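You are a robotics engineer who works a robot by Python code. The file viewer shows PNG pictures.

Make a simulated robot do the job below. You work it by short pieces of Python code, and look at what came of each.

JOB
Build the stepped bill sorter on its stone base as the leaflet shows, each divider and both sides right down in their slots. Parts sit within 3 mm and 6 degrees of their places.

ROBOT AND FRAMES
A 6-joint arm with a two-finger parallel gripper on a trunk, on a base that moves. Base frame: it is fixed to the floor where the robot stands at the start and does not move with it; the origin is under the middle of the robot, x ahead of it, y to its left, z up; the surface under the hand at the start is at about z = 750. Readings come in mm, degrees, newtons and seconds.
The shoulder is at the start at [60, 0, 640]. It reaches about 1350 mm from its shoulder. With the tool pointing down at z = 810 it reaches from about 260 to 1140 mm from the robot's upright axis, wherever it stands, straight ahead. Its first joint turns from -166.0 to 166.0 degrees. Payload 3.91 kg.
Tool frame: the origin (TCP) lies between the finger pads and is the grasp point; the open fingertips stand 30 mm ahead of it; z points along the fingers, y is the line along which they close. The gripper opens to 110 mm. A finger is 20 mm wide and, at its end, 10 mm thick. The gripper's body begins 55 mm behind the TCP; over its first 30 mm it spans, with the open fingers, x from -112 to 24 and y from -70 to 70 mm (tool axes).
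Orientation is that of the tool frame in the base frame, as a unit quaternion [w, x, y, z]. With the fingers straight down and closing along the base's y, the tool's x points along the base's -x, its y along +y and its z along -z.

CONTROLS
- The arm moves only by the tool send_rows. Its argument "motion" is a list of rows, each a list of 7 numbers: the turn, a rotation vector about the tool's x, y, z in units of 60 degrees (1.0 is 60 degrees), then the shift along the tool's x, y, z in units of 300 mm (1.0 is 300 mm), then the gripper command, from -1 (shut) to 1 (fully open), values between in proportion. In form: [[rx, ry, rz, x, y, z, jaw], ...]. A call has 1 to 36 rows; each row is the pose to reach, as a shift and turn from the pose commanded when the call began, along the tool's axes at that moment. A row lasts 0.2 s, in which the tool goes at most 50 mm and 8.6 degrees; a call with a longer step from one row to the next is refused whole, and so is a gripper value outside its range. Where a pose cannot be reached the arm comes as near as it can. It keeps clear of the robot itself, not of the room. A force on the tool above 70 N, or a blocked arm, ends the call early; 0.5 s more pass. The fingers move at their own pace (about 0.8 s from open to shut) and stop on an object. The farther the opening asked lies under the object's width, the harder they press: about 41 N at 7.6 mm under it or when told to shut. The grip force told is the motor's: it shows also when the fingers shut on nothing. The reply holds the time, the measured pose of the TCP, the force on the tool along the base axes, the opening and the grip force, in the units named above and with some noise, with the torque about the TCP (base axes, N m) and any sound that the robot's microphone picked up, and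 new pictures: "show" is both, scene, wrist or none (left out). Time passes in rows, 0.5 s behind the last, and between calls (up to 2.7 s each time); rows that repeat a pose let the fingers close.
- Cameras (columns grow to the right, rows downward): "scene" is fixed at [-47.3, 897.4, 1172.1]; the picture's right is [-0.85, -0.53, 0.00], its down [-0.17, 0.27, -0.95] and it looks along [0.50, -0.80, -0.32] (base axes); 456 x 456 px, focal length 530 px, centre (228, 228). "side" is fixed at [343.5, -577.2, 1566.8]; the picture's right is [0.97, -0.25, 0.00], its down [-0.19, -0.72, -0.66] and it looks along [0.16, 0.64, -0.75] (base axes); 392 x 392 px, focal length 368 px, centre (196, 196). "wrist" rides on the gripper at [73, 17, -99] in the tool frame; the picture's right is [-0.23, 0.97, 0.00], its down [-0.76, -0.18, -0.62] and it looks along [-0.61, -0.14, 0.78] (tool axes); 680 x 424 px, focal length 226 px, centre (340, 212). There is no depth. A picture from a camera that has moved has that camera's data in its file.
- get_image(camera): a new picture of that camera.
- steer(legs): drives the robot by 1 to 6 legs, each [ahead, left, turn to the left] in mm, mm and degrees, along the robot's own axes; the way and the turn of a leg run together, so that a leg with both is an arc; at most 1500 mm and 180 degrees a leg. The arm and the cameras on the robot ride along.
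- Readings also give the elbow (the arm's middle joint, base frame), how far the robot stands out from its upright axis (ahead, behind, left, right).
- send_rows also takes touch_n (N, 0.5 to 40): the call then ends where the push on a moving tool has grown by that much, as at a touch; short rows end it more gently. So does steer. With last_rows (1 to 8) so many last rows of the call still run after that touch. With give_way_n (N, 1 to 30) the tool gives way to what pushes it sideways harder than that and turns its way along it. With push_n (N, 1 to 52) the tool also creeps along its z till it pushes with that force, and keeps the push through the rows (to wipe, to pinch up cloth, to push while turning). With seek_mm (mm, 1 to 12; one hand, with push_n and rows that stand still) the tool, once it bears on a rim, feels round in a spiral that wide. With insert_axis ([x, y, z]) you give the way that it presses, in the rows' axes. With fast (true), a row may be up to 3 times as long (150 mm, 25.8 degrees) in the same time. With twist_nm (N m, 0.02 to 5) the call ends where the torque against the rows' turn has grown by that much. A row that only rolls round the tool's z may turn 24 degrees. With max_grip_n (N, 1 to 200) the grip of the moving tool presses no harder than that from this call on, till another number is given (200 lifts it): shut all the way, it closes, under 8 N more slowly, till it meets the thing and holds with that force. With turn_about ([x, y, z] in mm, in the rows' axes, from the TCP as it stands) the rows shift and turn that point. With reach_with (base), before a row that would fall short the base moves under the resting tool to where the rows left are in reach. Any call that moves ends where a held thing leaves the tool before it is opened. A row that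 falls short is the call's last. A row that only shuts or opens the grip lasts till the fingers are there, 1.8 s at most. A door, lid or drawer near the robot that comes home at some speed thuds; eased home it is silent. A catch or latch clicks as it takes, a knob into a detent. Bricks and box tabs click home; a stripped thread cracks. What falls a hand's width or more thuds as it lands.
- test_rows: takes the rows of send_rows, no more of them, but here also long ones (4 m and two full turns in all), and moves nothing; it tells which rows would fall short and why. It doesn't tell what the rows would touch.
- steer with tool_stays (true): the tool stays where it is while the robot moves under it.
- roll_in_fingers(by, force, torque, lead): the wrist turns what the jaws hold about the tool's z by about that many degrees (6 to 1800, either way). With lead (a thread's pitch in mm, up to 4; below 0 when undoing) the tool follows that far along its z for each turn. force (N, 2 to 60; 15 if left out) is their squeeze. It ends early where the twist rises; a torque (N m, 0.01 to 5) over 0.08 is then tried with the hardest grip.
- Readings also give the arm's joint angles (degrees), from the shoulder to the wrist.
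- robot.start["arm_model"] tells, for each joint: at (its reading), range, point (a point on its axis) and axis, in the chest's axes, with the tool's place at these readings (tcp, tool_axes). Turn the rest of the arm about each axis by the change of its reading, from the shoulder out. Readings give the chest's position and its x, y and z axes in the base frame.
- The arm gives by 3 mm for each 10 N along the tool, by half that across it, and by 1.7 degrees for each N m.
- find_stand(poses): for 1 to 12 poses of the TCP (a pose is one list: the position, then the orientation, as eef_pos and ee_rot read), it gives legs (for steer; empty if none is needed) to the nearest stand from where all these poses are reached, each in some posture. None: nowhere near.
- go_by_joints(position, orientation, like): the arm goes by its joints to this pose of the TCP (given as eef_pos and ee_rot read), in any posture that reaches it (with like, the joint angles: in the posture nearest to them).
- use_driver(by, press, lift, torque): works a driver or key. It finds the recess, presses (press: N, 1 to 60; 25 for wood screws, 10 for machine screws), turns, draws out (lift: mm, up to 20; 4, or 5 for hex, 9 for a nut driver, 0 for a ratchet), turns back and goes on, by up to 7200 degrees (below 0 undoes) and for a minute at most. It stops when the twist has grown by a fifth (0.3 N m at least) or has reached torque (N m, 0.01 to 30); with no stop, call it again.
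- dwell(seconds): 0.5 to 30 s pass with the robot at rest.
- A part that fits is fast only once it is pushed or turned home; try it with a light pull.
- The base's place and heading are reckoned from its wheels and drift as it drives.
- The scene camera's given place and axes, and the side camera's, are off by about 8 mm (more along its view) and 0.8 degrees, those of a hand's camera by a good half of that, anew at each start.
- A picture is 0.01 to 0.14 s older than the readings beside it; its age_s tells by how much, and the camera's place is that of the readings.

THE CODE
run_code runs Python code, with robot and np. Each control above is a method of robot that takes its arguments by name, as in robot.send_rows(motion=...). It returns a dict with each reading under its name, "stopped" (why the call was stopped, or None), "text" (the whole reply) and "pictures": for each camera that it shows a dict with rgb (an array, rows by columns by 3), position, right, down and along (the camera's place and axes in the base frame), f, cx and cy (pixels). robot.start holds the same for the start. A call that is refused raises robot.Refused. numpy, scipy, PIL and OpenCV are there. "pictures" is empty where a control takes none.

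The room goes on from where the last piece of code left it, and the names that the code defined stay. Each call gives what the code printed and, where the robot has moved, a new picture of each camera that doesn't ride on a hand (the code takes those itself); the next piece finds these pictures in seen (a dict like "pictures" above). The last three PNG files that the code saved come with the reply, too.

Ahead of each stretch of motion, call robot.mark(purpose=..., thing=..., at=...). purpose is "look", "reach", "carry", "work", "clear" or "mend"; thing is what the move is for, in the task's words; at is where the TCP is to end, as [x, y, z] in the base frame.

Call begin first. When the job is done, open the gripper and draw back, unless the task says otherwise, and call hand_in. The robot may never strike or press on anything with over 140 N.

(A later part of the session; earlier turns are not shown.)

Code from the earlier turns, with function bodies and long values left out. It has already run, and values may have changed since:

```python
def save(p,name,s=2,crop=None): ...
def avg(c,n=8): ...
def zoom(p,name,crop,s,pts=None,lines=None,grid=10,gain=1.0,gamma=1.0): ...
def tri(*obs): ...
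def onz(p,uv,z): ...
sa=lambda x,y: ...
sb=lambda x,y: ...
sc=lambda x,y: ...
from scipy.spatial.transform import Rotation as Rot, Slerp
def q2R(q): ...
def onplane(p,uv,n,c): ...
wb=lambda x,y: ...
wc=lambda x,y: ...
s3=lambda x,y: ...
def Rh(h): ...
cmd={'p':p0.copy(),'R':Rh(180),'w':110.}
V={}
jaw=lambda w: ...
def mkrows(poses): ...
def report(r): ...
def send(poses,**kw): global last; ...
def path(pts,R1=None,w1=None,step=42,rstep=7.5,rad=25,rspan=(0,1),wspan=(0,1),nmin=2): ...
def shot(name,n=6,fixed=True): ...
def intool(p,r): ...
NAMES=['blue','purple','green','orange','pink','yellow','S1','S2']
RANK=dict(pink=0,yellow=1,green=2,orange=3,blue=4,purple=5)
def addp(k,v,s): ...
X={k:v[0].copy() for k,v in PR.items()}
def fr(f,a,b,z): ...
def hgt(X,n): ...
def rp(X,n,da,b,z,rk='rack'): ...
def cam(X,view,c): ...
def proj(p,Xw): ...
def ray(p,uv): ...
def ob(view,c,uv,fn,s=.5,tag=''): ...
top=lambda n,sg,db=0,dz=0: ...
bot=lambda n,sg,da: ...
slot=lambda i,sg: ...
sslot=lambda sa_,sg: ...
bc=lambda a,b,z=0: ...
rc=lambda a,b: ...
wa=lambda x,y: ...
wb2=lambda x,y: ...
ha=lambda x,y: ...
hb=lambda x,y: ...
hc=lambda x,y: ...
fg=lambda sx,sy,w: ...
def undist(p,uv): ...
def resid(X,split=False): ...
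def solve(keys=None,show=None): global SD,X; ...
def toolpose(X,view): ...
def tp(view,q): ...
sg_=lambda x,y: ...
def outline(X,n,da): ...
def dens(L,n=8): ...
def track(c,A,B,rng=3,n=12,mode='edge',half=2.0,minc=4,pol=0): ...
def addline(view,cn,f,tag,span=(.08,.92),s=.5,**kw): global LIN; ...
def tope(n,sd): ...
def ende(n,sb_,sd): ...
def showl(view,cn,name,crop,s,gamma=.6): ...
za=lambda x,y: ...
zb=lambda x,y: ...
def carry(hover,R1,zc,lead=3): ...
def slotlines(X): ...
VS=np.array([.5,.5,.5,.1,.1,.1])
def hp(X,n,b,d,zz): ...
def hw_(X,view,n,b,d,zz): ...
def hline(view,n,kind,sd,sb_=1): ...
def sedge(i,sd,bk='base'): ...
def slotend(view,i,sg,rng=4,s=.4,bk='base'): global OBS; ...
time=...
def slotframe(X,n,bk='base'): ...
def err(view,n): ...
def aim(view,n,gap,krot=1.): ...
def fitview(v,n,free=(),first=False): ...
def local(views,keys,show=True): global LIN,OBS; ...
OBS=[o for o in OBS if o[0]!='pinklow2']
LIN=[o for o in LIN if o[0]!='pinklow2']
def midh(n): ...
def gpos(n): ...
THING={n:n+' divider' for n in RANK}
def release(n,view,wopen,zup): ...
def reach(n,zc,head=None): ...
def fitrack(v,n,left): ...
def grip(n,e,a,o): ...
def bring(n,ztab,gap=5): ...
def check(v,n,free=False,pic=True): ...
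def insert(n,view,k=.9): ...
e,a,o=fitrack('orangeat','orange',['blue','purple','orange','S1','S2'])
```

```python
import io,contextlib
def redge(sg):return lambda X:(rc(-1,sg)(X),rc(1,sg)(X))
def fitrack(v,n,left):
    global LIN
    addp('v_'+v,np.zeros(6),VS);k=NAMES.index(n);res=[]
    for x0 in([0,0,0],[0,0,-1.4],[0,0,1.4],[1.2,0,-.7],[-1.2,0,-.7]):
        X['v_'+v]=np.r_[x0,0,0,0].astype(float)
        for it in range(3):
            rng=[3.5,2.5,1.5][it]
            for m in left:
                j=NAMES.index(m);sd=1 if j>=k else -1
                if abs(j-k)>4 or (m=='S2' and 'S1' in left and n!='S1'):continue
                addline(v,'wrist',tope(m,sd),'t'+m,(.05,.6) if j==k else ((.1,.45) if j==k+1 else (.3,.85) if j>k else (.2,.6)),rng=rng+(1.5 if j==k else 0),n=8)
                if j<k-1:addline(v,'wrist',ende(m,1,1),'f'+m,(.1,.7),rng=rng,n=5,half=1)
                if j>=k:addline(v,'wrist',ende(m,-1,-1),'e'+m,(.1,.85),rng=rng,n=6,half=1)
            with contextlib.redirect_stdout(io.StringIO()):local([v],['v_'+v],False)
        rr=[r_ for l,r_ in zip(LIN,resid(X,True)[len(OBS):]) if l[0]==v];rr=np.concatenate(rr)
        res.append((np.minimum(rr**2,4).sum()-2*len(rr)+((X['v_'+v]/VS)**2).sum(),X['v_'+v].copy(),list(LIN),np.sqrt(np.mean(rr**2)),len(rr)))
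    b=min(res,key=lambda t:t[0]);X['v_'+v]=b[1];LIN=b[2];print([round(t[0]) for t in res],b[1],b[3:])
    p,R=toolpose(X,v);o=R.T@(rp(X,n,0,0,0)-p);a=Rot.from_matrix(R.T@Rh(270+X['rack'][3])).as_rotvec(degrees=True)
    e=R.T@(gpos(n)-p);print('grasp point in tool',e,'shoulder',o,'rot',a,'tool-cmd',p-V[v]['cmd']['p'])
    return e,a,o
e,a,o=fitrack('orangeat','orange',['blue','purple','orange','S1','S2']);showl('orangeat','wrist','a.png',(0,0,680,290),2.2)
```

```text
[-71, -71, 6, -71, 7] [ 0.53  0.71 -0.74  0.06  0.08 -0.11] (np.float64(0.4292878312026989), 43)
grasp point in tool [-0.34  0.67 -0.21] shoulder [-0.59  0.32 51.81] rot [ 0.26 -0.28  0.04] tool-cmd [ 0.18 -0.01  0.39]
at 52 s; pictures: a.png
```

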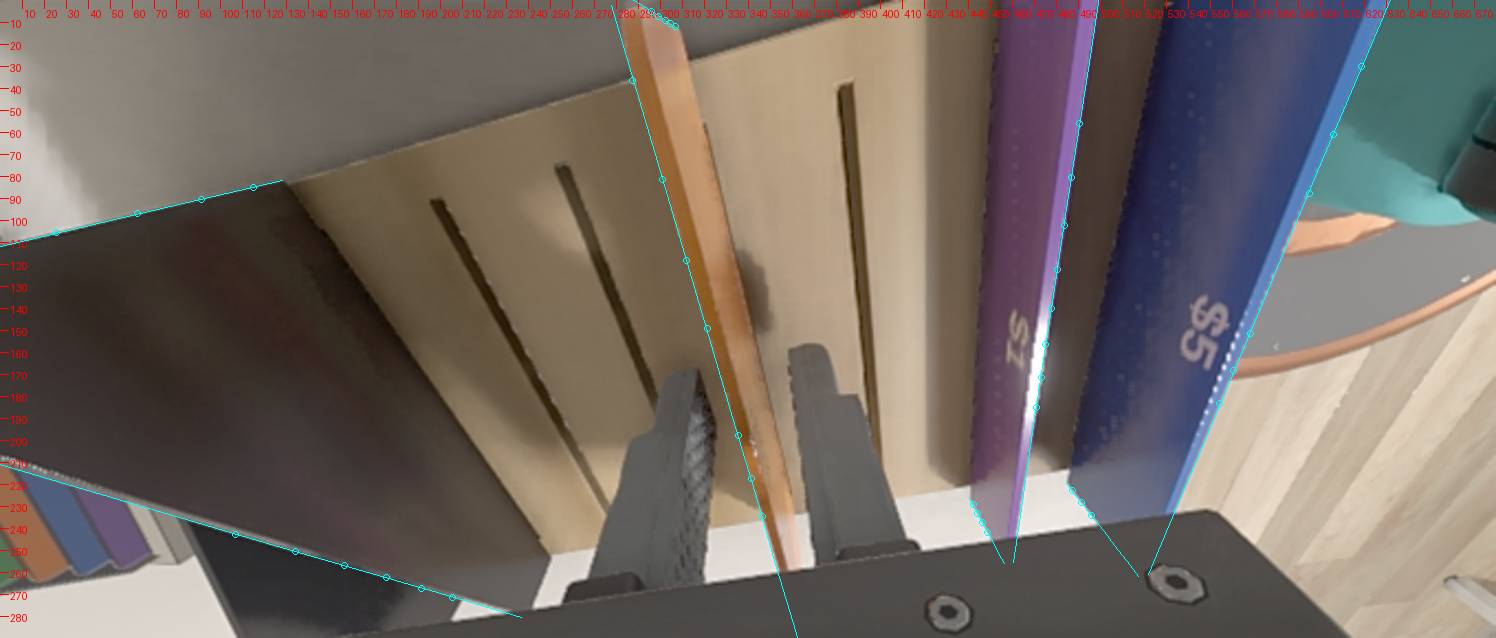

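```python
fedge=lambda X:(bc(-1,-1)(X),bc(-1,1)(X))
def extra(v,i0,rng=1.5):
    addline(v,'wrist',fedge,'front',(.12,.8),rng=rng+.8,n=12,s=.6,minc=2)
    u=((2.5-i0)*27-5+60)/120
    if u>.12:addline(v,'wrist',sedge(6,1),'s61',(max(.03,u-.3),min(u,.97)),rng=rng+.5,n=7,s=.5,half=1.5)
for v,i0 in [('pinkover',0),('pinklow',0),('yellow1',1),('yellow2',1),('green1',2),('green2',2)]:extra(v,i0)
t0=time.time();solve(show=['wrist_t','wrist_r','base','rack','pitch','sl','sy','bdim','tab','h0','dh','hw','sh','shw','g_pink','g_yellow','g_green']);print(time.time()-t0)
for v,n in[('pinkhome','pink'),('yellow2','yellow'),('green2','green')]:err(v,n)
def check(v,n,free=False,pic=True):
    shot(v)
    with contextlib.redirect_stdout(io.StringIO()):fitview(v,n,['g_'+n] if free else [])
    extra(v,RANK[n]);local([v],['v_'+v,'g_'+n]);e=err(v,n)
    if pic:showl(v,'wrist','a.png',(200,0,560,250),3.8,.9)
    return e
grip('orange',e,a,o)
bring('orange',857)
check('orange1','orange',True)
```

```text
rms 0.46481389405037743
wrist_t [-1.215 -0.312  7.238] [0.29  0.405 0.595]
wrist_r [-0.127  0.079 -0.083] [0.06  0.066 0.061]
base [568.079 390.265 775.314  26.008] [0.347 0.386 0.665 0.076]
rack [532.095   1.16  773.544   2.98 ] [0.353 0.391 0.641 0.073]
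pitch [26.942] [0.052]
sl [60.302] [0.13]
sy [83.477] [0.176]
bdim [91.579 96.138 25.986] [0.185 0.462 0.974]
tab [59.536 17.742] [0.694 0.751]
h0 [92.837] [0.422]
dh [11.916] [0.073]
hw [79.263] [0.151]
sh [96.118 29.35 ] [0.53  0.524]
shw [74.322] [0.299]
g_pink [-0.279 -0.135 88.816 -0.047 -0.246  0.1  ] [0.302 0.142 0.646 0.189 0.183 0.115]
g_yellow [-1.074 -0.178 76.007 -0.059  0.004  0.057] [0.327 0.088 0.444 0.098 0.166 0.084]
g_green [-0.668 -0.139 64.175 -0.05  -0.111  0.104] [0.33  0.088 0.445 0.098 0.188 0.085]
17.123719930648804
tab err along/across/depth [ 0.   -0.2  16.83] rot [ 0.01  0.12 -0.01] | tool-cmd [-1.05  0.89  6.99] [-0.28 -0.26  0.1 ]
tab err along/across/depth [ 0.37 -0.36 16.5 ] rot [0.52 0.07 0.13] | tool-cmd [-0.92  0.16  8.49] [ 0.15 -0.36 -0.17]
tab err along/across/depth [ 0.96  0.   16.16] rot [0.44 0.08 0.05] | tool-cmd [-0.26  0.51  9.  ] [-0.07 -0.48  0.02]
t 52.8 stop None pos [514.1, 1.1, 824.7] d [-0.    0.65 -0.17] drot [ 0.   -0.16  0.16] F [0.5, 0.3, 0.5] M [0.03, -0.05, 0.0] w 2.0 40.8 {"joints allow a turn about the tool's z of": [260.0, -80.0]}
t 57.5 stop None pos [556.6, 383.6, 846.9] d [ 0.34  0.73 -1.76] drot [-0.26  0.1  -0.12] F [0.0, 1.1, -0.3] M [0.02, -0.02, 0.01] w 1.9 41.0 {"joints allow a turn about the tool's z of": [250.0, -90.0]}
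rms 0.2783317310394778
v_orange1 [ 0.059  0.237  0.58   0.061  0.017 -0.053] [0.251 0.249 0.23  0.076 0.084 0.056]
g_orange [ 0.117 -0.119 51.869 -0.053 -0.212  0.097] [0.179 0.083 0.424 0.099 0.217 0.083]
tab err along/across/depth [ 1.85  0.26 -2.86] rot [-0.17  0.17  0.17] | tool-cmd [ 0.22  0.03 -0.88] [-0.24  0.05 -0.17]
at 57 s; pictures: scene, side, a.png
```

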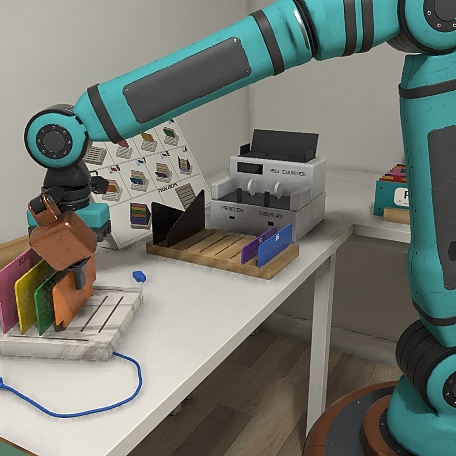

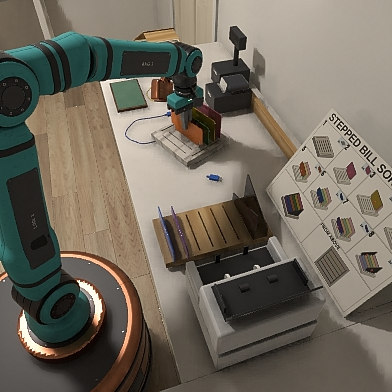

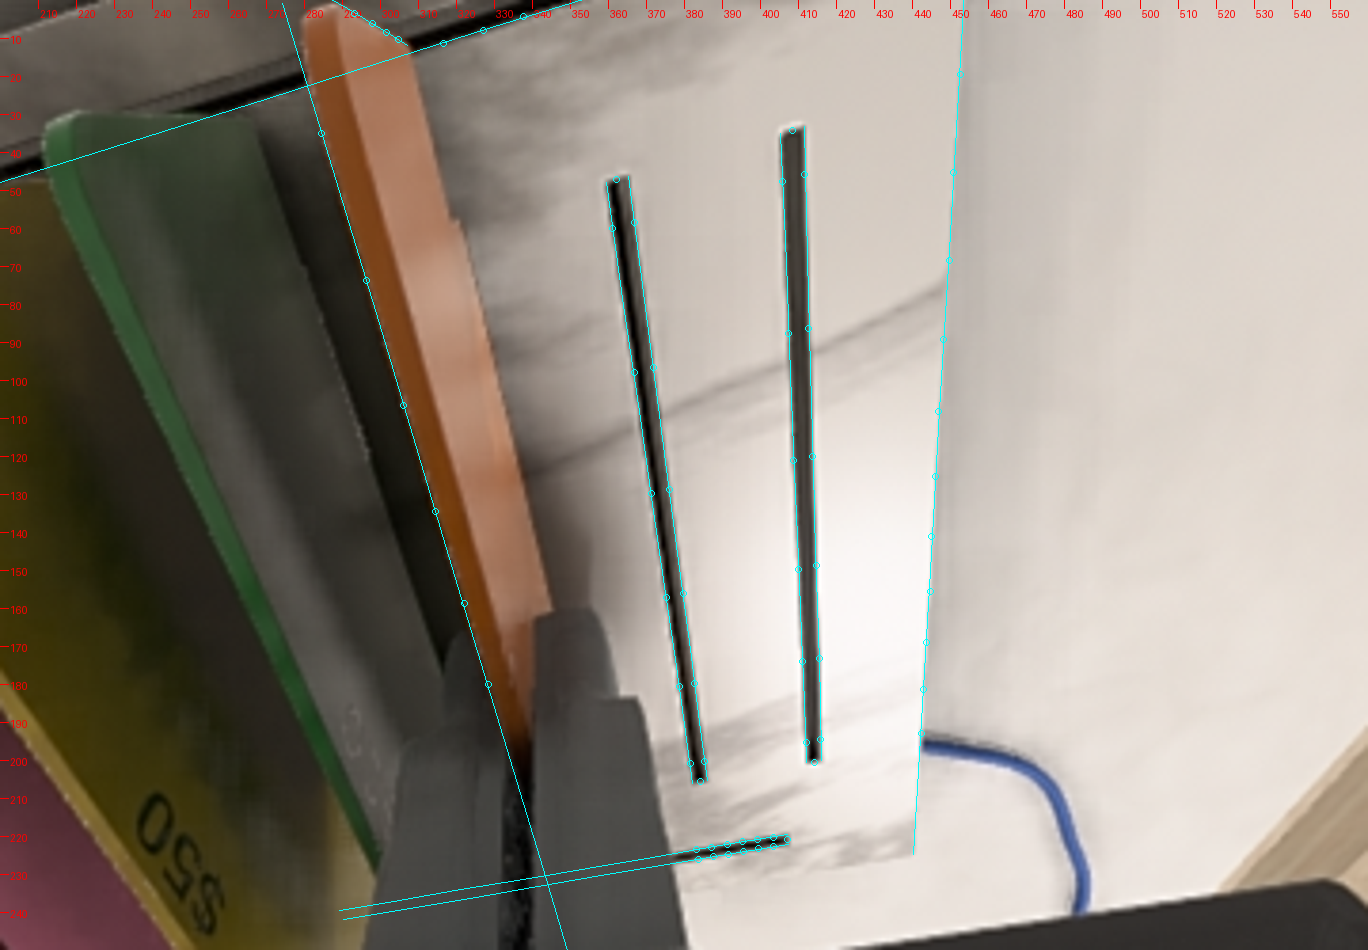

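```python
def insert(n,view,k=.9,along=.4):
    p1,R1=aim(view,n,0,krot=np.array([.6,.6,.6]));p1=p1+R1[:,0]*along;p1[:2]=cmd['p'][:2]+k*(p1[:2]-cmd['p'][:2]);gap=cmd['p'][2]-p1[2]
    z0=toolpose(X,view)[0][2]
    ds=[-min(2.5,gap-.7),-1,.5,2,4,8,12,15.5,18]
    r=send([(p1+[0,0,-d],R1,0) for d in ds],touch_n=10)
    if r['stopped'] or z0-r['eef_pos'][2]<gap+11:
        print(r['text']);return False
    robot.mark(purpose='work',thing=THING[n],at=r['eef_pos'])
    r=send([(p1+[0,0,-d],R1,0) for d in(21,23.5)])
    return True
ok=insert('orange','orange1')
check('orange2','orange',True);zoom(V['orange2']['scene'],'b.png',(0,240,130,350),8)
```

```text
t 59.9 stop None pos [556.5, 385.8, 828.4] d [0.65 1.8  0.59] drot [-0.08  0.22 -0.22] F [0.6, 0.3, 1.8] M [-0.02, -0.04, -0.03] w 1.9 40.7 {"joints allow a turn about the tool's z of": [250.0, -90.0]}
t 60.4 stop None pos [556.4, 385.8, 828.4] d [0.55 1.8  6.09] drot [-0.04  0.06 -0.22] F [0.6, -2.7, 12.1] M [-0.08, -0.04, 0.01] w 1.9 41.1 {"joints allow a turn about the tool's z of": [250.0, -90.0]}
rms 0.3742244911580546
v_orange2 [-0.303 -0.468 -0.499 -0.098 -0.007  0.023] [0.229 0.234 0.236 0.075 0.086 0.053]
g_orange [ 0.085 -0.096 51.98  -0.055 -0.187  0.106] [0.18  0.083 0.425 0.099 0.217 0.083]
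tab err along/across/depth [ 0.72 -0.1  15.89] rot [ 0.11 -0.    0.14] | tool-cmd [ 0.29 -0.27  6.84] [-0.07 -0.07 -0.23]
at 60 s; pictures: scene, side, a.png, b.png
```

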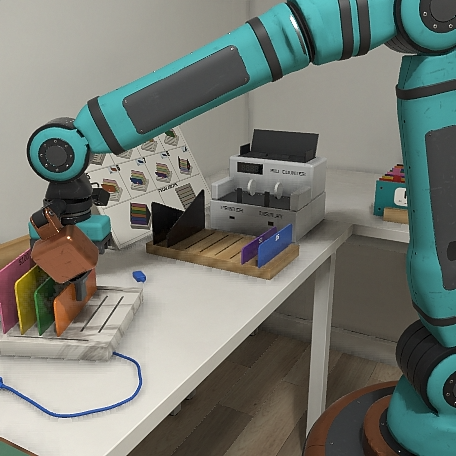

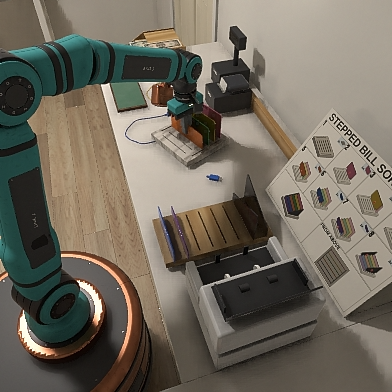

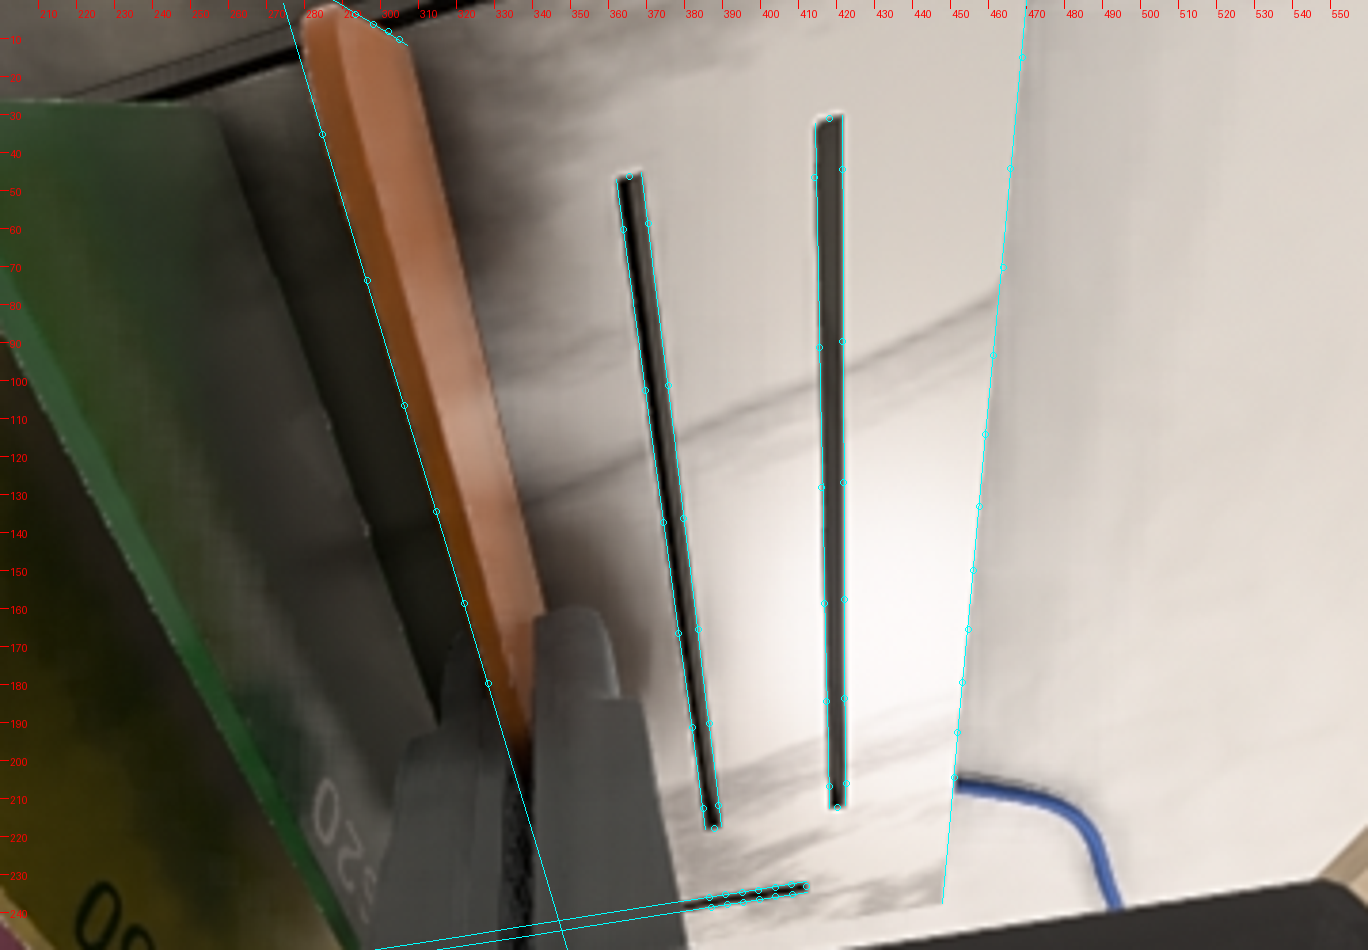

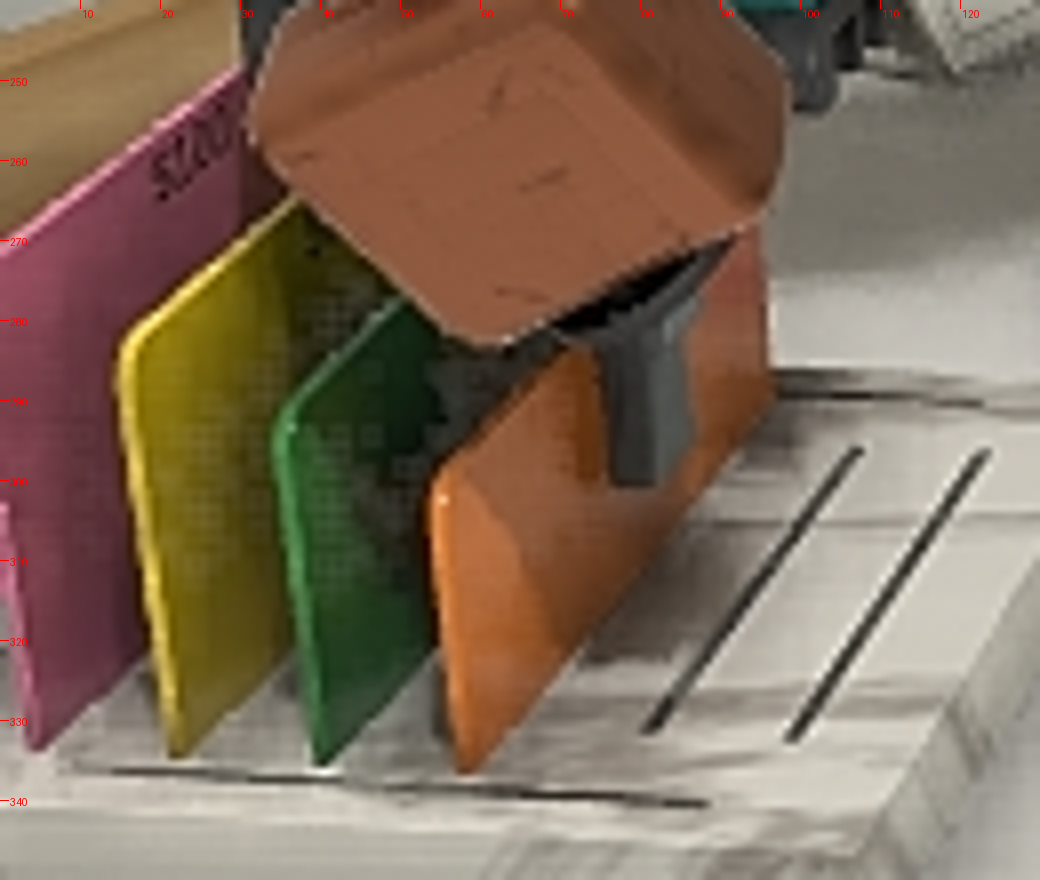

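```python
print(robot.test_rows(motion=mkrows([(gpos('blue')+[0,0,100],Rh(273),24),(gpos('blue'),Rh(273),24)]))['text'])
offR=np.array([-.2,.2,.6]);offB=np.array([0,.8,.6])
release('orange','orange2',13,885)
reach('blue',908)
w=shot('blueat');e,a,o=fitrack('blueat','blue',['blue','purple','S1','S2']);showl('blueat','wrist','a.png',(0,0,680,290),2.2)
```

```text
every row is in reach
t 62.2 stop None pos [555.2, 385.0, 884.8] d [-0.65  1.   -0.2 ] drot [-0.08  0.22 -0.22] F [-0.4, -0.4, -0.1] M [0.04, -0.05, 0.01] w 13.0 0.1 {"joints allow a turn about the tool's z of": [250.0, -90.0]}
t 66.8 stop None pos [407.0, -3.5, 817.2] d [-0.02  2.09  1.08] drot [-0.25  0.24  0.26] F [-0.3, -0.6, -0.5] M [-0.02, -0.02, -0.04] w 23.1 0.0 {"joints allow a turn about the tool's z of": [260.0, -70.0]}
[-37, -38, -38, -38, -37] [ 0.1   0.12  0.2   0.02 -0.08 -0.05] (np.float64(0.6135039229898954), 24)
grasp point in tool [0.31 0.42 1.17] shoulder [ 0.19  0.43 44.34] rot [ 0.14 -0.16  0.19] tool-cmd [0.2  0.53 1.76]
at 67 s; pictures: scene, side, a.png
```

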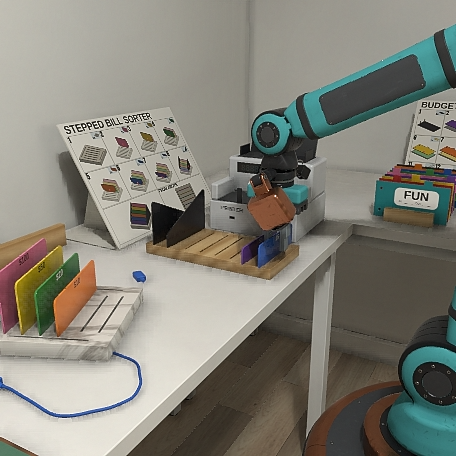

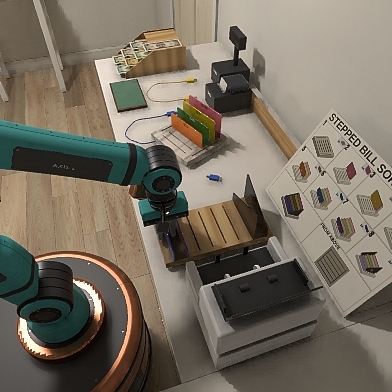

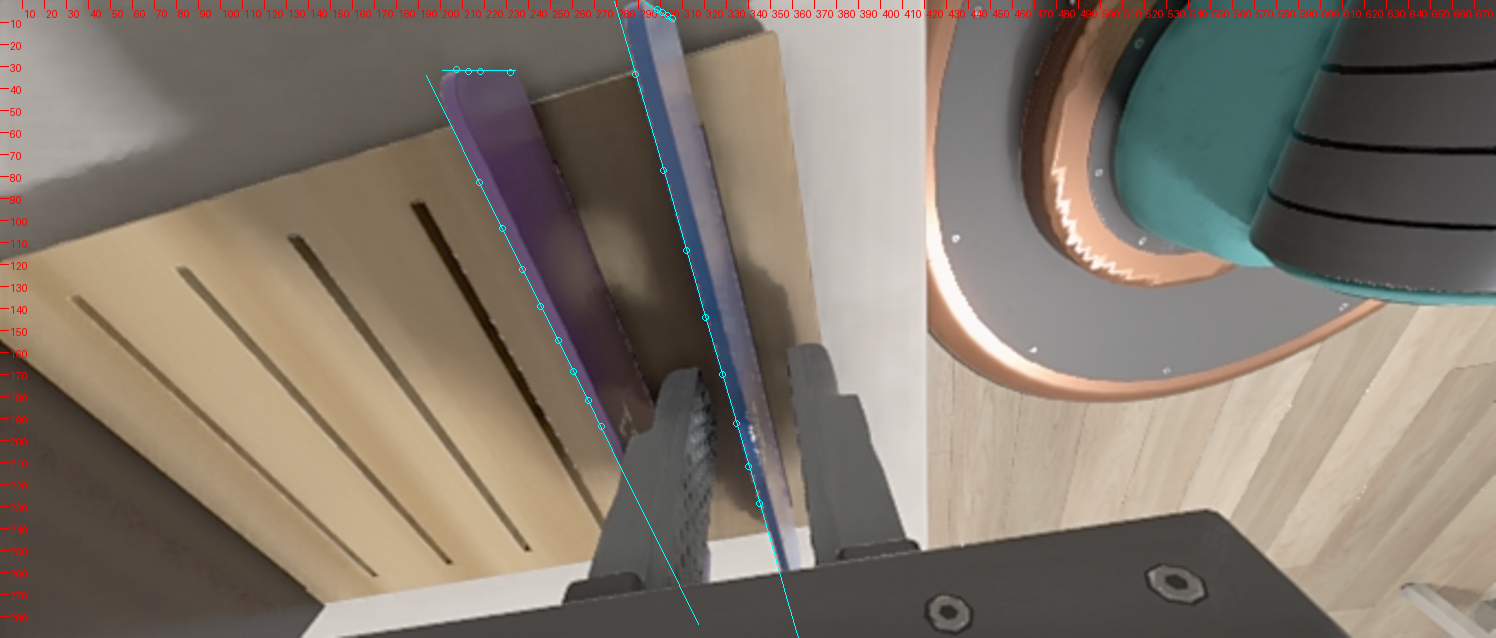

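```python
grip('blue',e,a,o)
bring('blue',846)
check('blue1','blue',True)
```

```text
t 67.2 stop None pos [406.7, -5.3, 817.2] d [0.09 0.62 1.08] drot [-0.17  0.16 -0.26] F [1.3, -0.3, 1.0] M [-0.01, 0.0, 0.03] w 2.3 40.8 {"joints allow a turn about the tool's z of": [260.0, -70.0]}
t 71.4 stop None pos [527.9, 372.9, 841.4] d [-3.79  1.32 -0.39] drot [0.05 0.06 0.04] F [-0.6, 0.2, 0.3] M [0.01, 0.03, -0.01] w 2.1 40.4 {"joints allow a turn about the tool's z of": [250.0, -90.0]}
rms 0.36983525698779984
v_blue1 [-0.024 -0.14   0.274  0.001  0.014 -0.019] [0.261 0.273 0.378 0.085 0.087 0.068]
g_blue [-0.111 -0.19  44.086 -0.048 -0.112  0.061] [1.    0.083 0.431 0.1   0.242 0.084]
tab err along/across/depth [-1.32  1.92 -5.54] rot [ 0.05 -0.16  0.02] | tool-cmd [-2.33  0.95  0.89] [ 0.13 -0.01 -0.06]
at 71 s; pictures: scene, side, a.png
```

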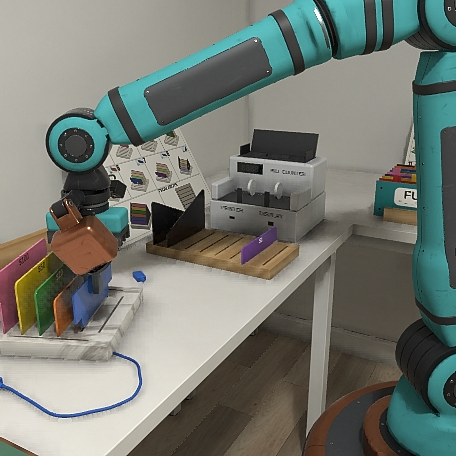

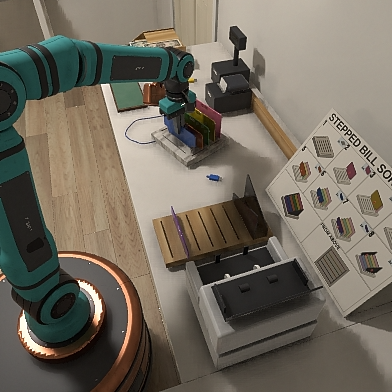

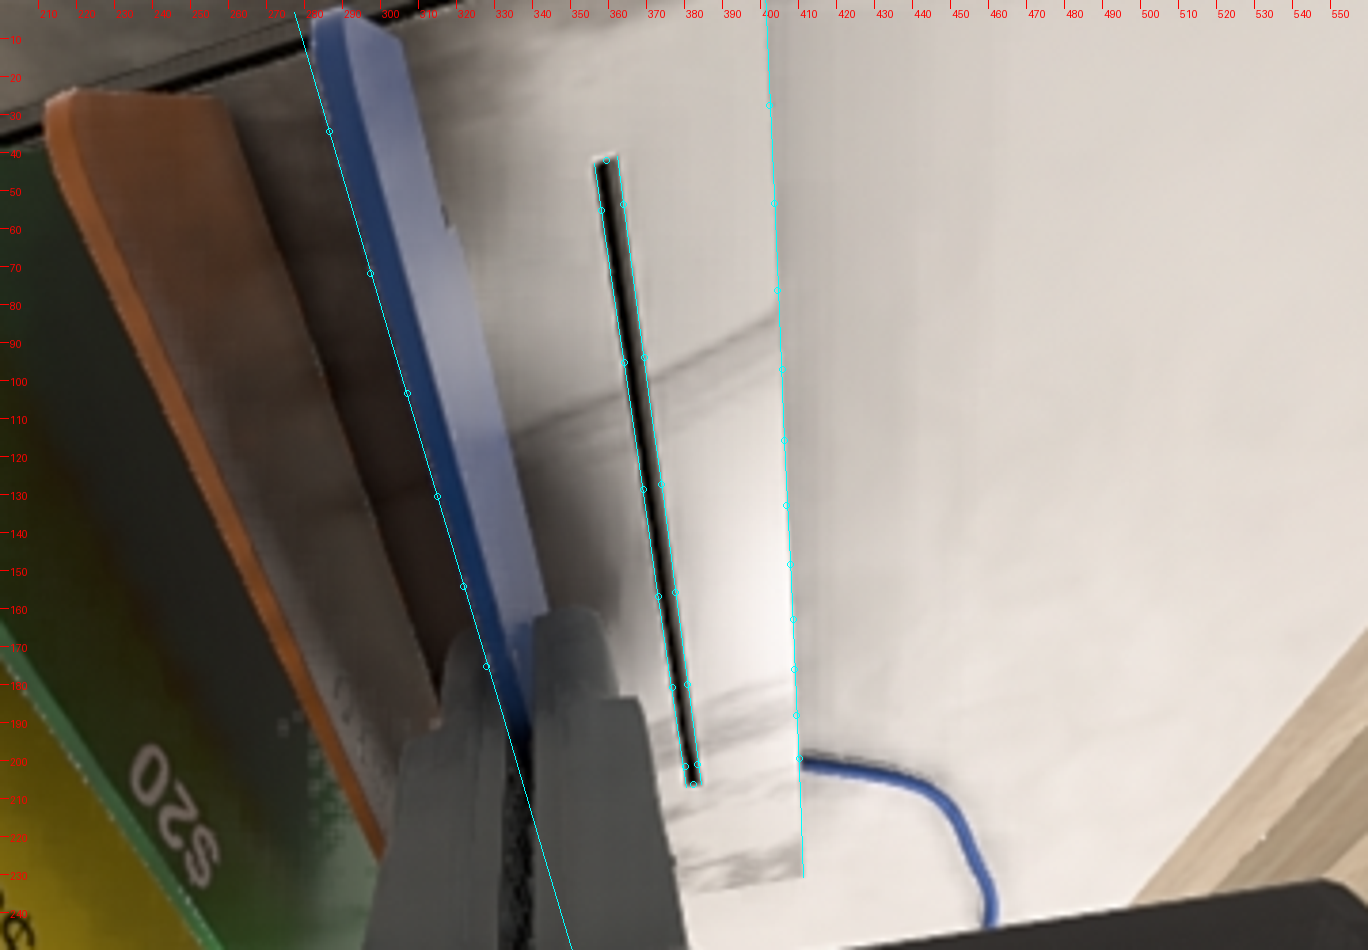

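```python
def hend(v,n):return addline(v,'wrist',hline(v,n,'end',1),'he',(.08,.62),rng=2.5,n=6,half=1,s=.5)
print(hend('blue1','blue'));local(['blue1'],['v_blue1','g_blue']);err('blue1','blue')
def check(v,n,free=False,pic=True):
    shot(v)
    with contextlib.redirect_stdout(io.StringIO()):fitview(v,n,[])
    extra(v,RANK[n]);hend(v,n);local([v],['v_'+v,'g_'+n]);e=err(v,n)
    if pic:showl(v,'wrist','a.png',(200,0,460,250),4.5,.9)
    return e
p1,R1=aim('blue1','blue',2.5,krot=0);p1=p1+R1[:,0]*.3
send([(p1,R1,0)])
check('blue1b','blue',True)
```

```text
[[304.31  10.04]
 [302.87   9.21]
 [299.92   6.8 ]
 [297.98   5.91]
 [295.85   4.91]]
rms 0.37502105624517607
v_blue1 [-0.024 -0.14   0.274  0.001  0.014 -0.019] [0.261 0.273 0.378 0.085 0.087 0.068]
g_blue [ 0.241 -0.19  44.076 -0.046 -0.126  0.062] [0.186 0.083 0.43  0.099 0.223 0.084]
tab err along/across/depth [-0.98  1.91 -5.55] rot [ 0.05 -0.17  0.03] | tool-cmd [-2.33  0.95  0.89] [ 0.13 -0.01 -0.06]
t 72.0 stop None pos [532.2, 371.1, 838.7] d [-1.77 -0.17 -0.04] drot [0.21 0.1  0.04] F [-0.3, -0.6, 0.0] M [0.0, -0.01, 0.01] w 2.1 40.9 {"joints allow a turn about the tool's z of": [250.0, -90.0]}
rms 0.28607201685894107
v_blue1b [-0.549 -0.099  0.126  0.     0.069  0.061] [0.25  0.247 0.335 0.085 0.087 0.066]
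g_blue [ 0.214 -0.185 44.101 -0.048 -0.106  0.064] [0.176 0.083 0.43  0.099 0.223 0.084]
tab err along/across/depth [ 1.63  0.33 -2.2 ] rot [-0.06 -0.11  0.11] | tool-cmd [-1.95 -0.31  0.61] [ 0.05  0.07 -0.14]
at 72 s; pictures: scene, side, a.png
```

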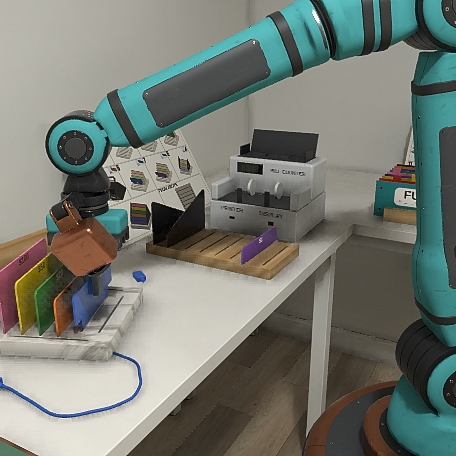

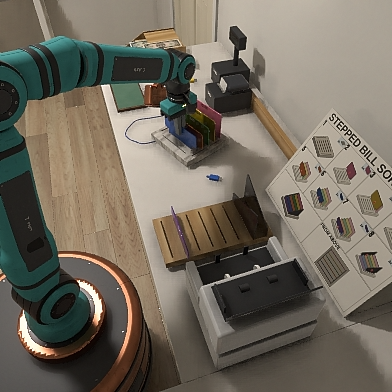

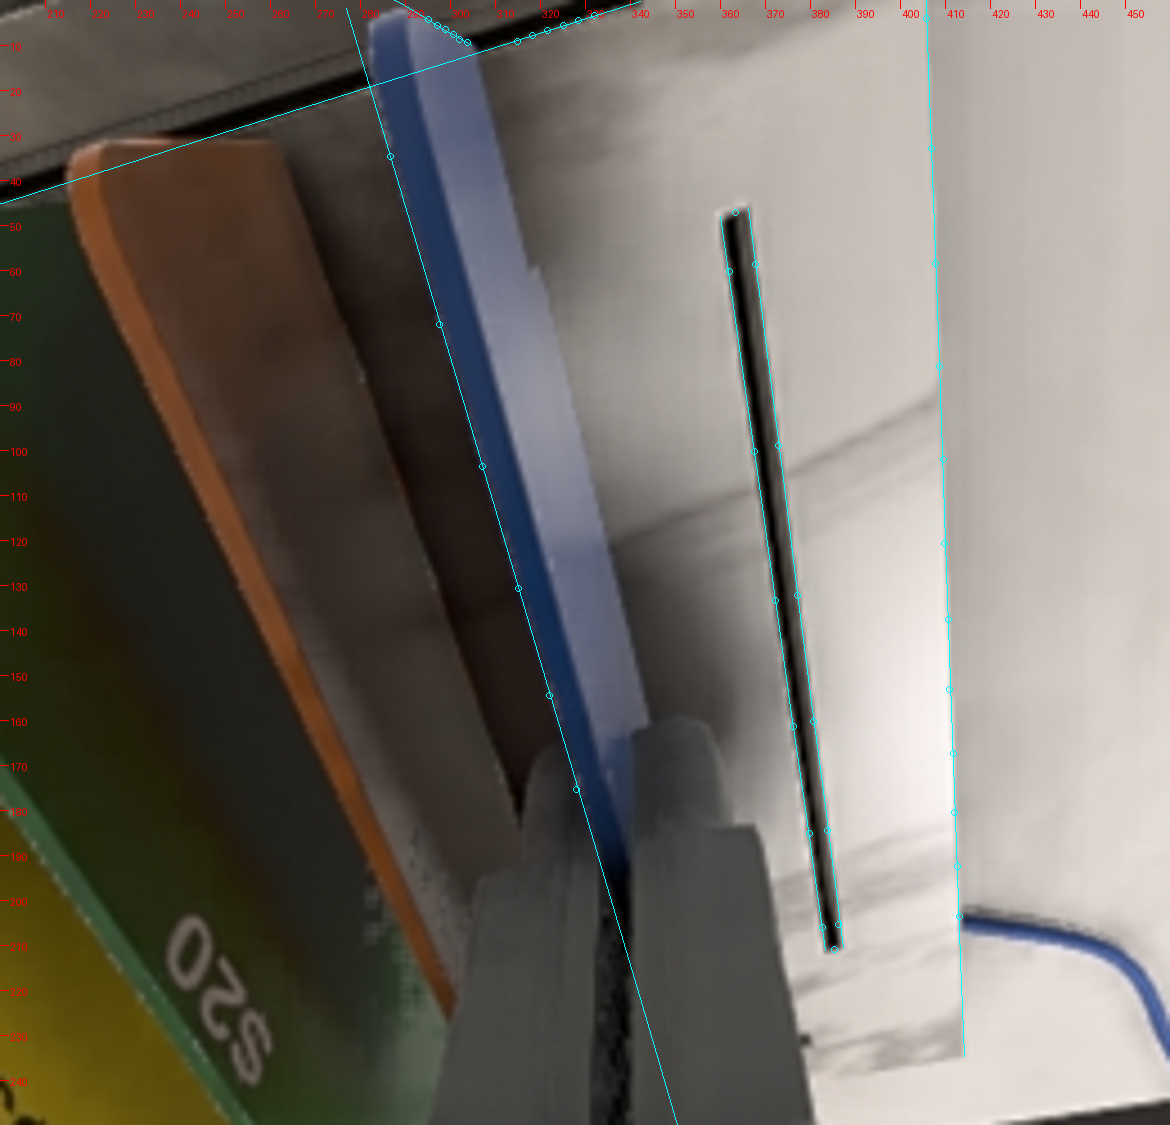

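```python
ok=insert('blue','blue1b',k=.8)
check('blue2','blue',True);zoom(V['blue2']['scene'],'b.png',(0,240,140,350),8)
```

```text
t 74.1 stop None pos [532.4, 373.5, 820.2] d [-1.33  1.19  1.66] drot [-0.1   0.24 -0.18] F [-0.6, -1.7, 4.8] M [-0.39, -0.11, 0.01] w 2.1 40.9 {"joints allow a turn about the tool's z of": [250.0, -90.0]}
t 74.8 stop None pos [532.5, 373.6, 820.2] d [-1.23  1.29  7.16] drot [-0.2   0.3  -0.18] F [-6.1, -0.1, 17.2] M [-0.19, 0.16, 0.02] w 2.1 40.8 {"joints allow a turn about the tool's z of": [250.0, -90.0]}
rms 0.30624670052295616
v_blue2 [-0.494 -0.469  0.376 -0.026  0.067  0.047] [0.235 0.246 0.344 0.087 0.089 0.065]
g_blue [ 0.294 -0.168 44.175 -0.041 -0.161  0.067] [0.185 0.083 0.43  0.099 0.223 0.084]
tab err along/across/depth [ 0.08 -0.74 16.87] rot [-0.11  0.09  0.08] | tool-cmd [-1.49  0.82  7.31] [-0.16  0.07 -0.18]
at 75 s; pictures: scene, side, a.png, b.png
```

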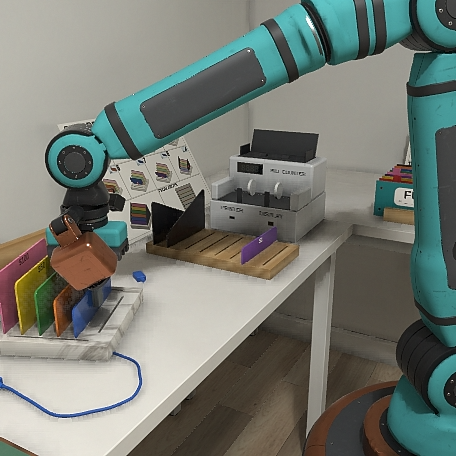

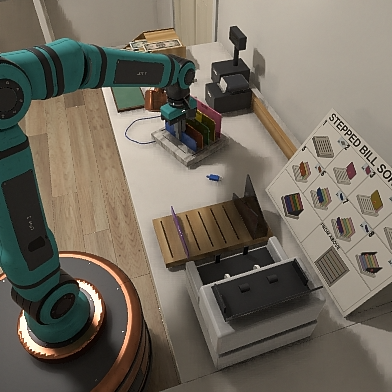

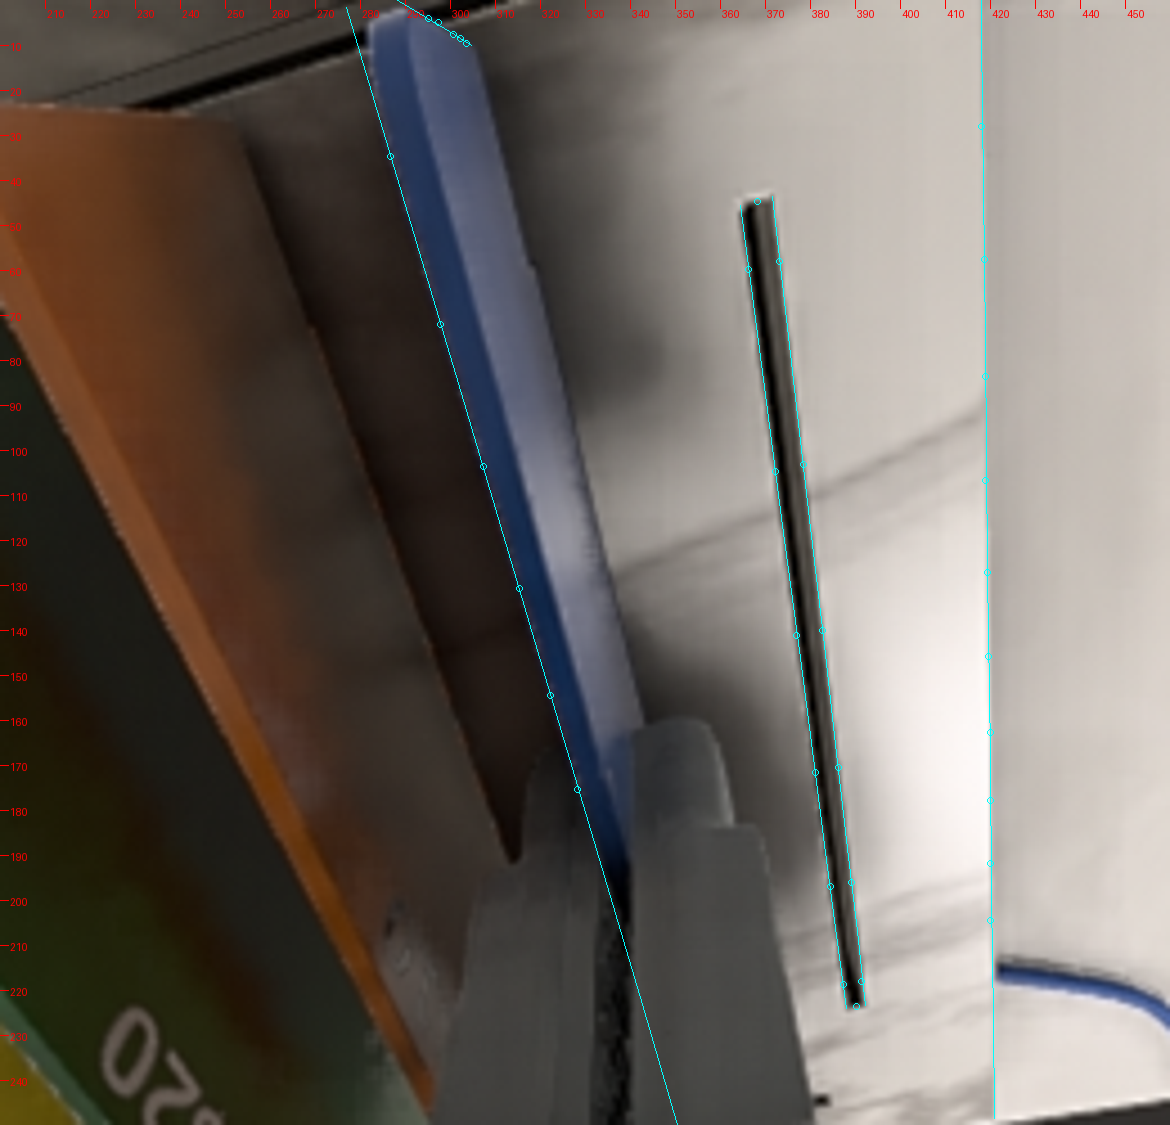

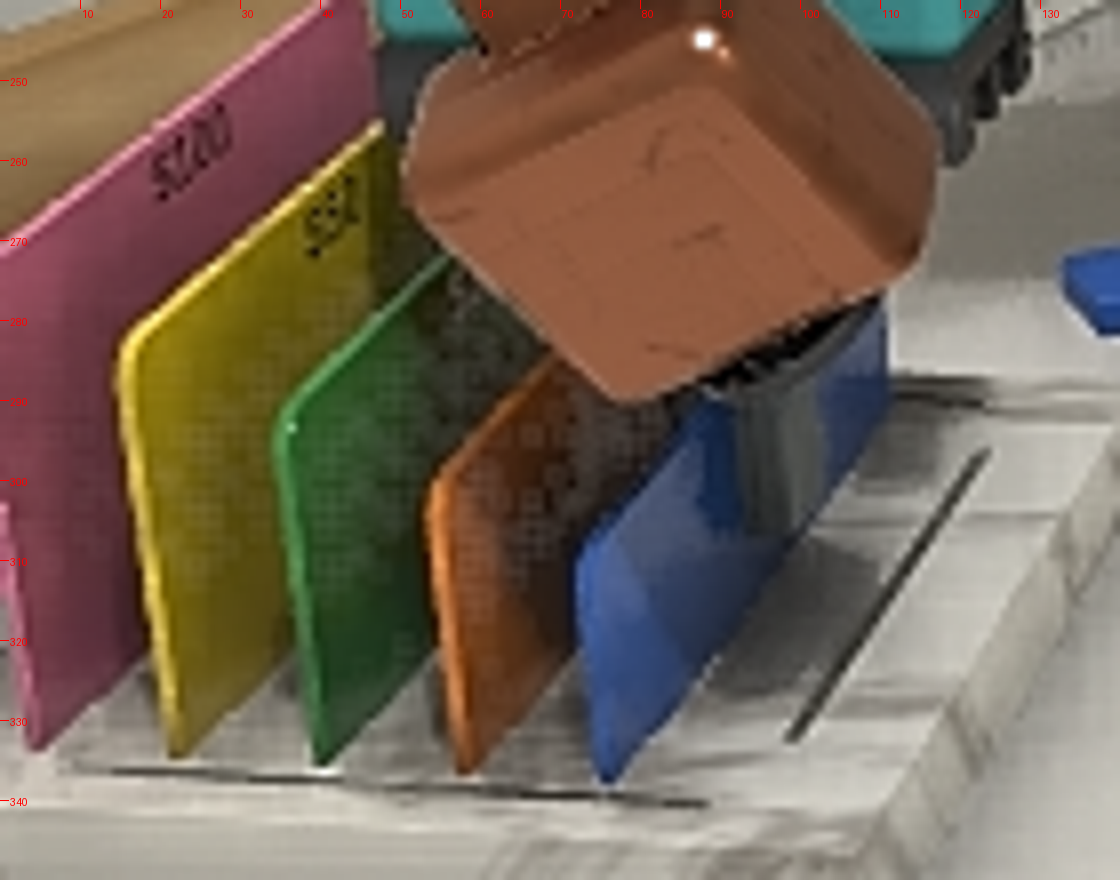

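```python
def release(n,view,wopen,zup):
    p=cmd['p'].copy();p[:2]+=np.array(last['force'][:2])*.15;z0=toolpose(X,view)[0][2]-1.5;R=cmd['R']
    robot.mark(purpose='clear',thing=THING[n],at=[p[0],p[1],zup])
    q=np.array([p[0],p[1],z0]);ps=[(q,R,0),(q,R,wopen)]
    sv=dict(cmd);cmd.update(p=q,w=wopen);ps+=path([[p[0],p[1],zup]],R,wopen,step=30);cmd.update(sv)
    return send(ps)
offR=np.array([0,.3,1.]);offB=np.array([-.8,.8,.6])
release('blue','blue2',13,875)
reach('purple',898)
w=shot('purpleat');e,a,o=fitrack('purpleat','purple',['purple','S1','S2']);showl('purpleat','wrist','a.png',(0,0,680,290),2.2)
```

```text
t 76.7 stop None pos [530.2, 374.7, 874.1] d [-2.61  2.41 -0.9 ] drot [-0.02 -0.07 -0.18] F [-0.3, 0.9, -0.8] M [0.05, -0.01, -0.01] w 13.0 0.1 {"joints allow a turn about the tool's z of": [250.0, -90.0]}
t 80.5 stop None pos [441.7, -2.4, 812.1] d [-0.8   1.39  1.3 ] drot [-0.08  0.08  0.26] F [0.7, -0.3, -0.2] M [-0.01, 0.02, 0.02] w 23.0 0.1 {"joints allow a turn about the tool's z of": [260.0, -80.0]}
[-13, -13, 2, 4, -14] [-0.87  0.78 -0.26  0.06  0.05  0.03] (np.float64(0.3362559719699275), 11)
grasp point in tool [ 0.63 -1.17  0.09] shoulder [ 0.55 -1.17 38.35] rot [ 0.01 -0.13  0.26] tool-cmd [-1.2   0.87  1.09]
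at 80 s; pictures: scene, side, a.png
```

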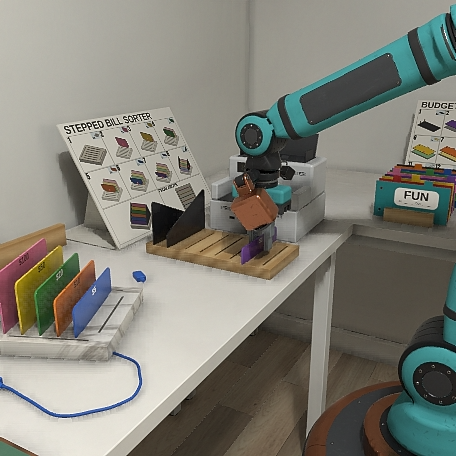

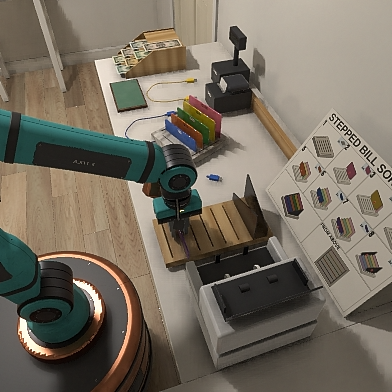

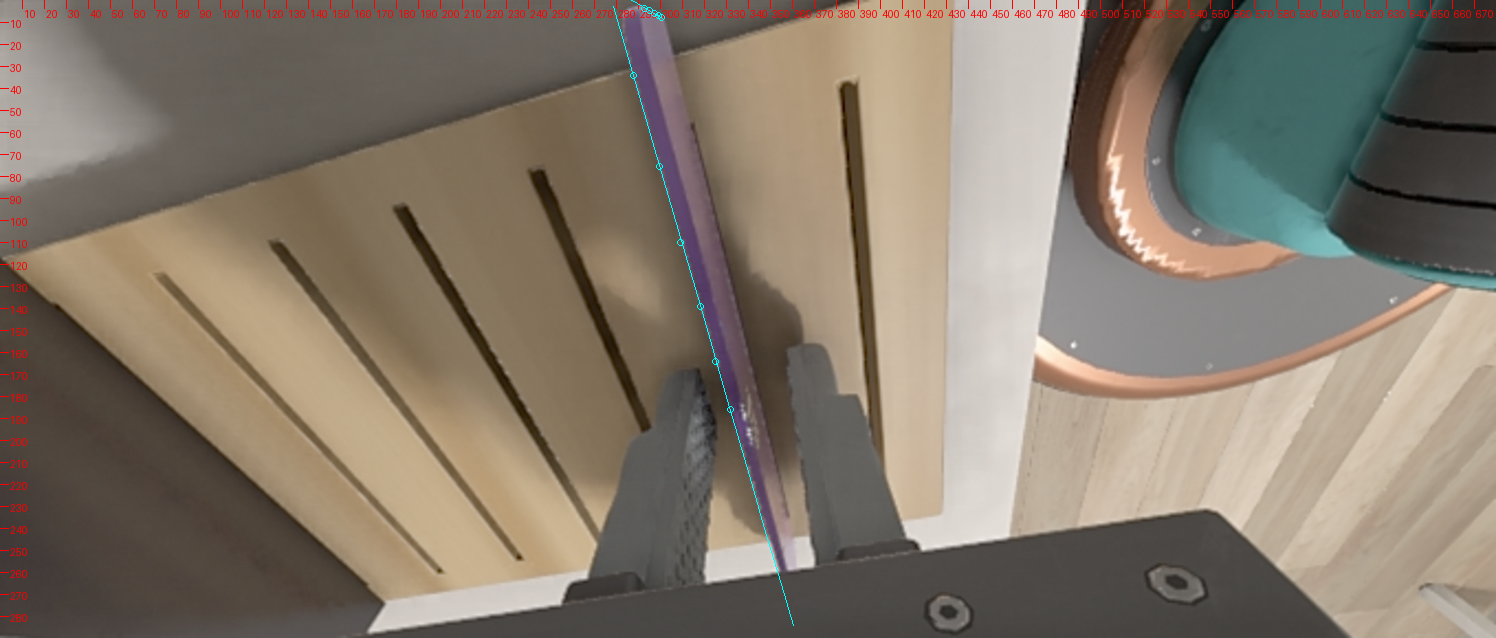

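```python
ledge=lambda X:(bc(-1,1)(X),bc(1,1)(X))
for v,sp in[('pinklow',(.03,.6)),('yellow1',(.03,.5)),('green1',(.03,.35)),('orange1',(.03,.25)),('blue1',(.02,.13)),('blue1b',(.02,.13))]:
    print(len(addline(v,'wrist',ledge,'left',sp,rng=2,n=8,s=.6,minc=2)),end=' ')
solve(['bdim'])
grip('purple',e,a,o)
bring('purple',835)
def checkp(v):
    n='purple';shot(v);addp('v_'+v,np.zeros(6),VS);X['v_'+v]=np.zeros(6)
    for rng in(3.5,2):
        addline(v,'wrist',fedge,'front',(.12,.55),rng=rng,n=14,s=.5,minc=2)
        addline(v,'wrist',sedge(6,1),'s61',(.03,.22),rng=rng+1,n=9,s=.5,half=1.5,pol=-1,minc=2)
        addline(v,'wrist',hline(v,n,'top',-1),'ht-',(.05,.38),rng=3,n=6,s=.5);hend(v,n)
        local([v],['v_'+v,'g_'+n],rng==2)
    e=err(v,n);showl(v,'wrist','a.png',(200,0,460,270),4.5,.7);return e
checkp('purple1');zoom(V['purple1']['scene'],'b.png',(60,270,150,355),11)
```

```text
7 6 4 5 8 8 rms 0.4560410226865217
bdim [91.577 96.488 26.11 ] [0.038 0.132 0.95 ]
t 81.1 stop None pos [442.0, -3.3, 811.8] d [-1.7   1.06  1.  ] drot [-0.   -0.   -0.04] F [1.2, 0.7, -0.4] M [0.04, -0.06, 0.05] w 1.8 40.9 {"joints allow a turn about the tool's z of": [260.0, -80.0]}
t 85.1 stop None pos [507.9, 360.5, 835.4] d [-0.36  0.71 -0.41] drot [ 0.18  0.08 -0.28] F [0.4, -0.1, 0.1] M [0.02, -0.01, 0.02] w 1.8 41.0 {"joints allow a turn about the tool's z of": [250.0, -90.0]}
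rms 0.4296555626013115
rms 0.44758539461640295
v_purple1 [ 0.144 -0.109  0.008 -0.007 -0.014  0.077] [0.253 0.245 0.498 0.089 0.088 0.087]
g_purple [ 0.155 -0.146 38.299 -0.045 -0.084  0.06 ] [0.175 0.083 0.439 0.099 0.231 0.084]
tab err along/across/depth [ 0.63 -0.31 -4.94] rot [-0.04 -0.29  0.  ] | tool-cmd [-0.21  0.34  0.48] [ 0.21  0.13 -0.04]
at 85 s; pictures: scene, side, a.png, b.png
```

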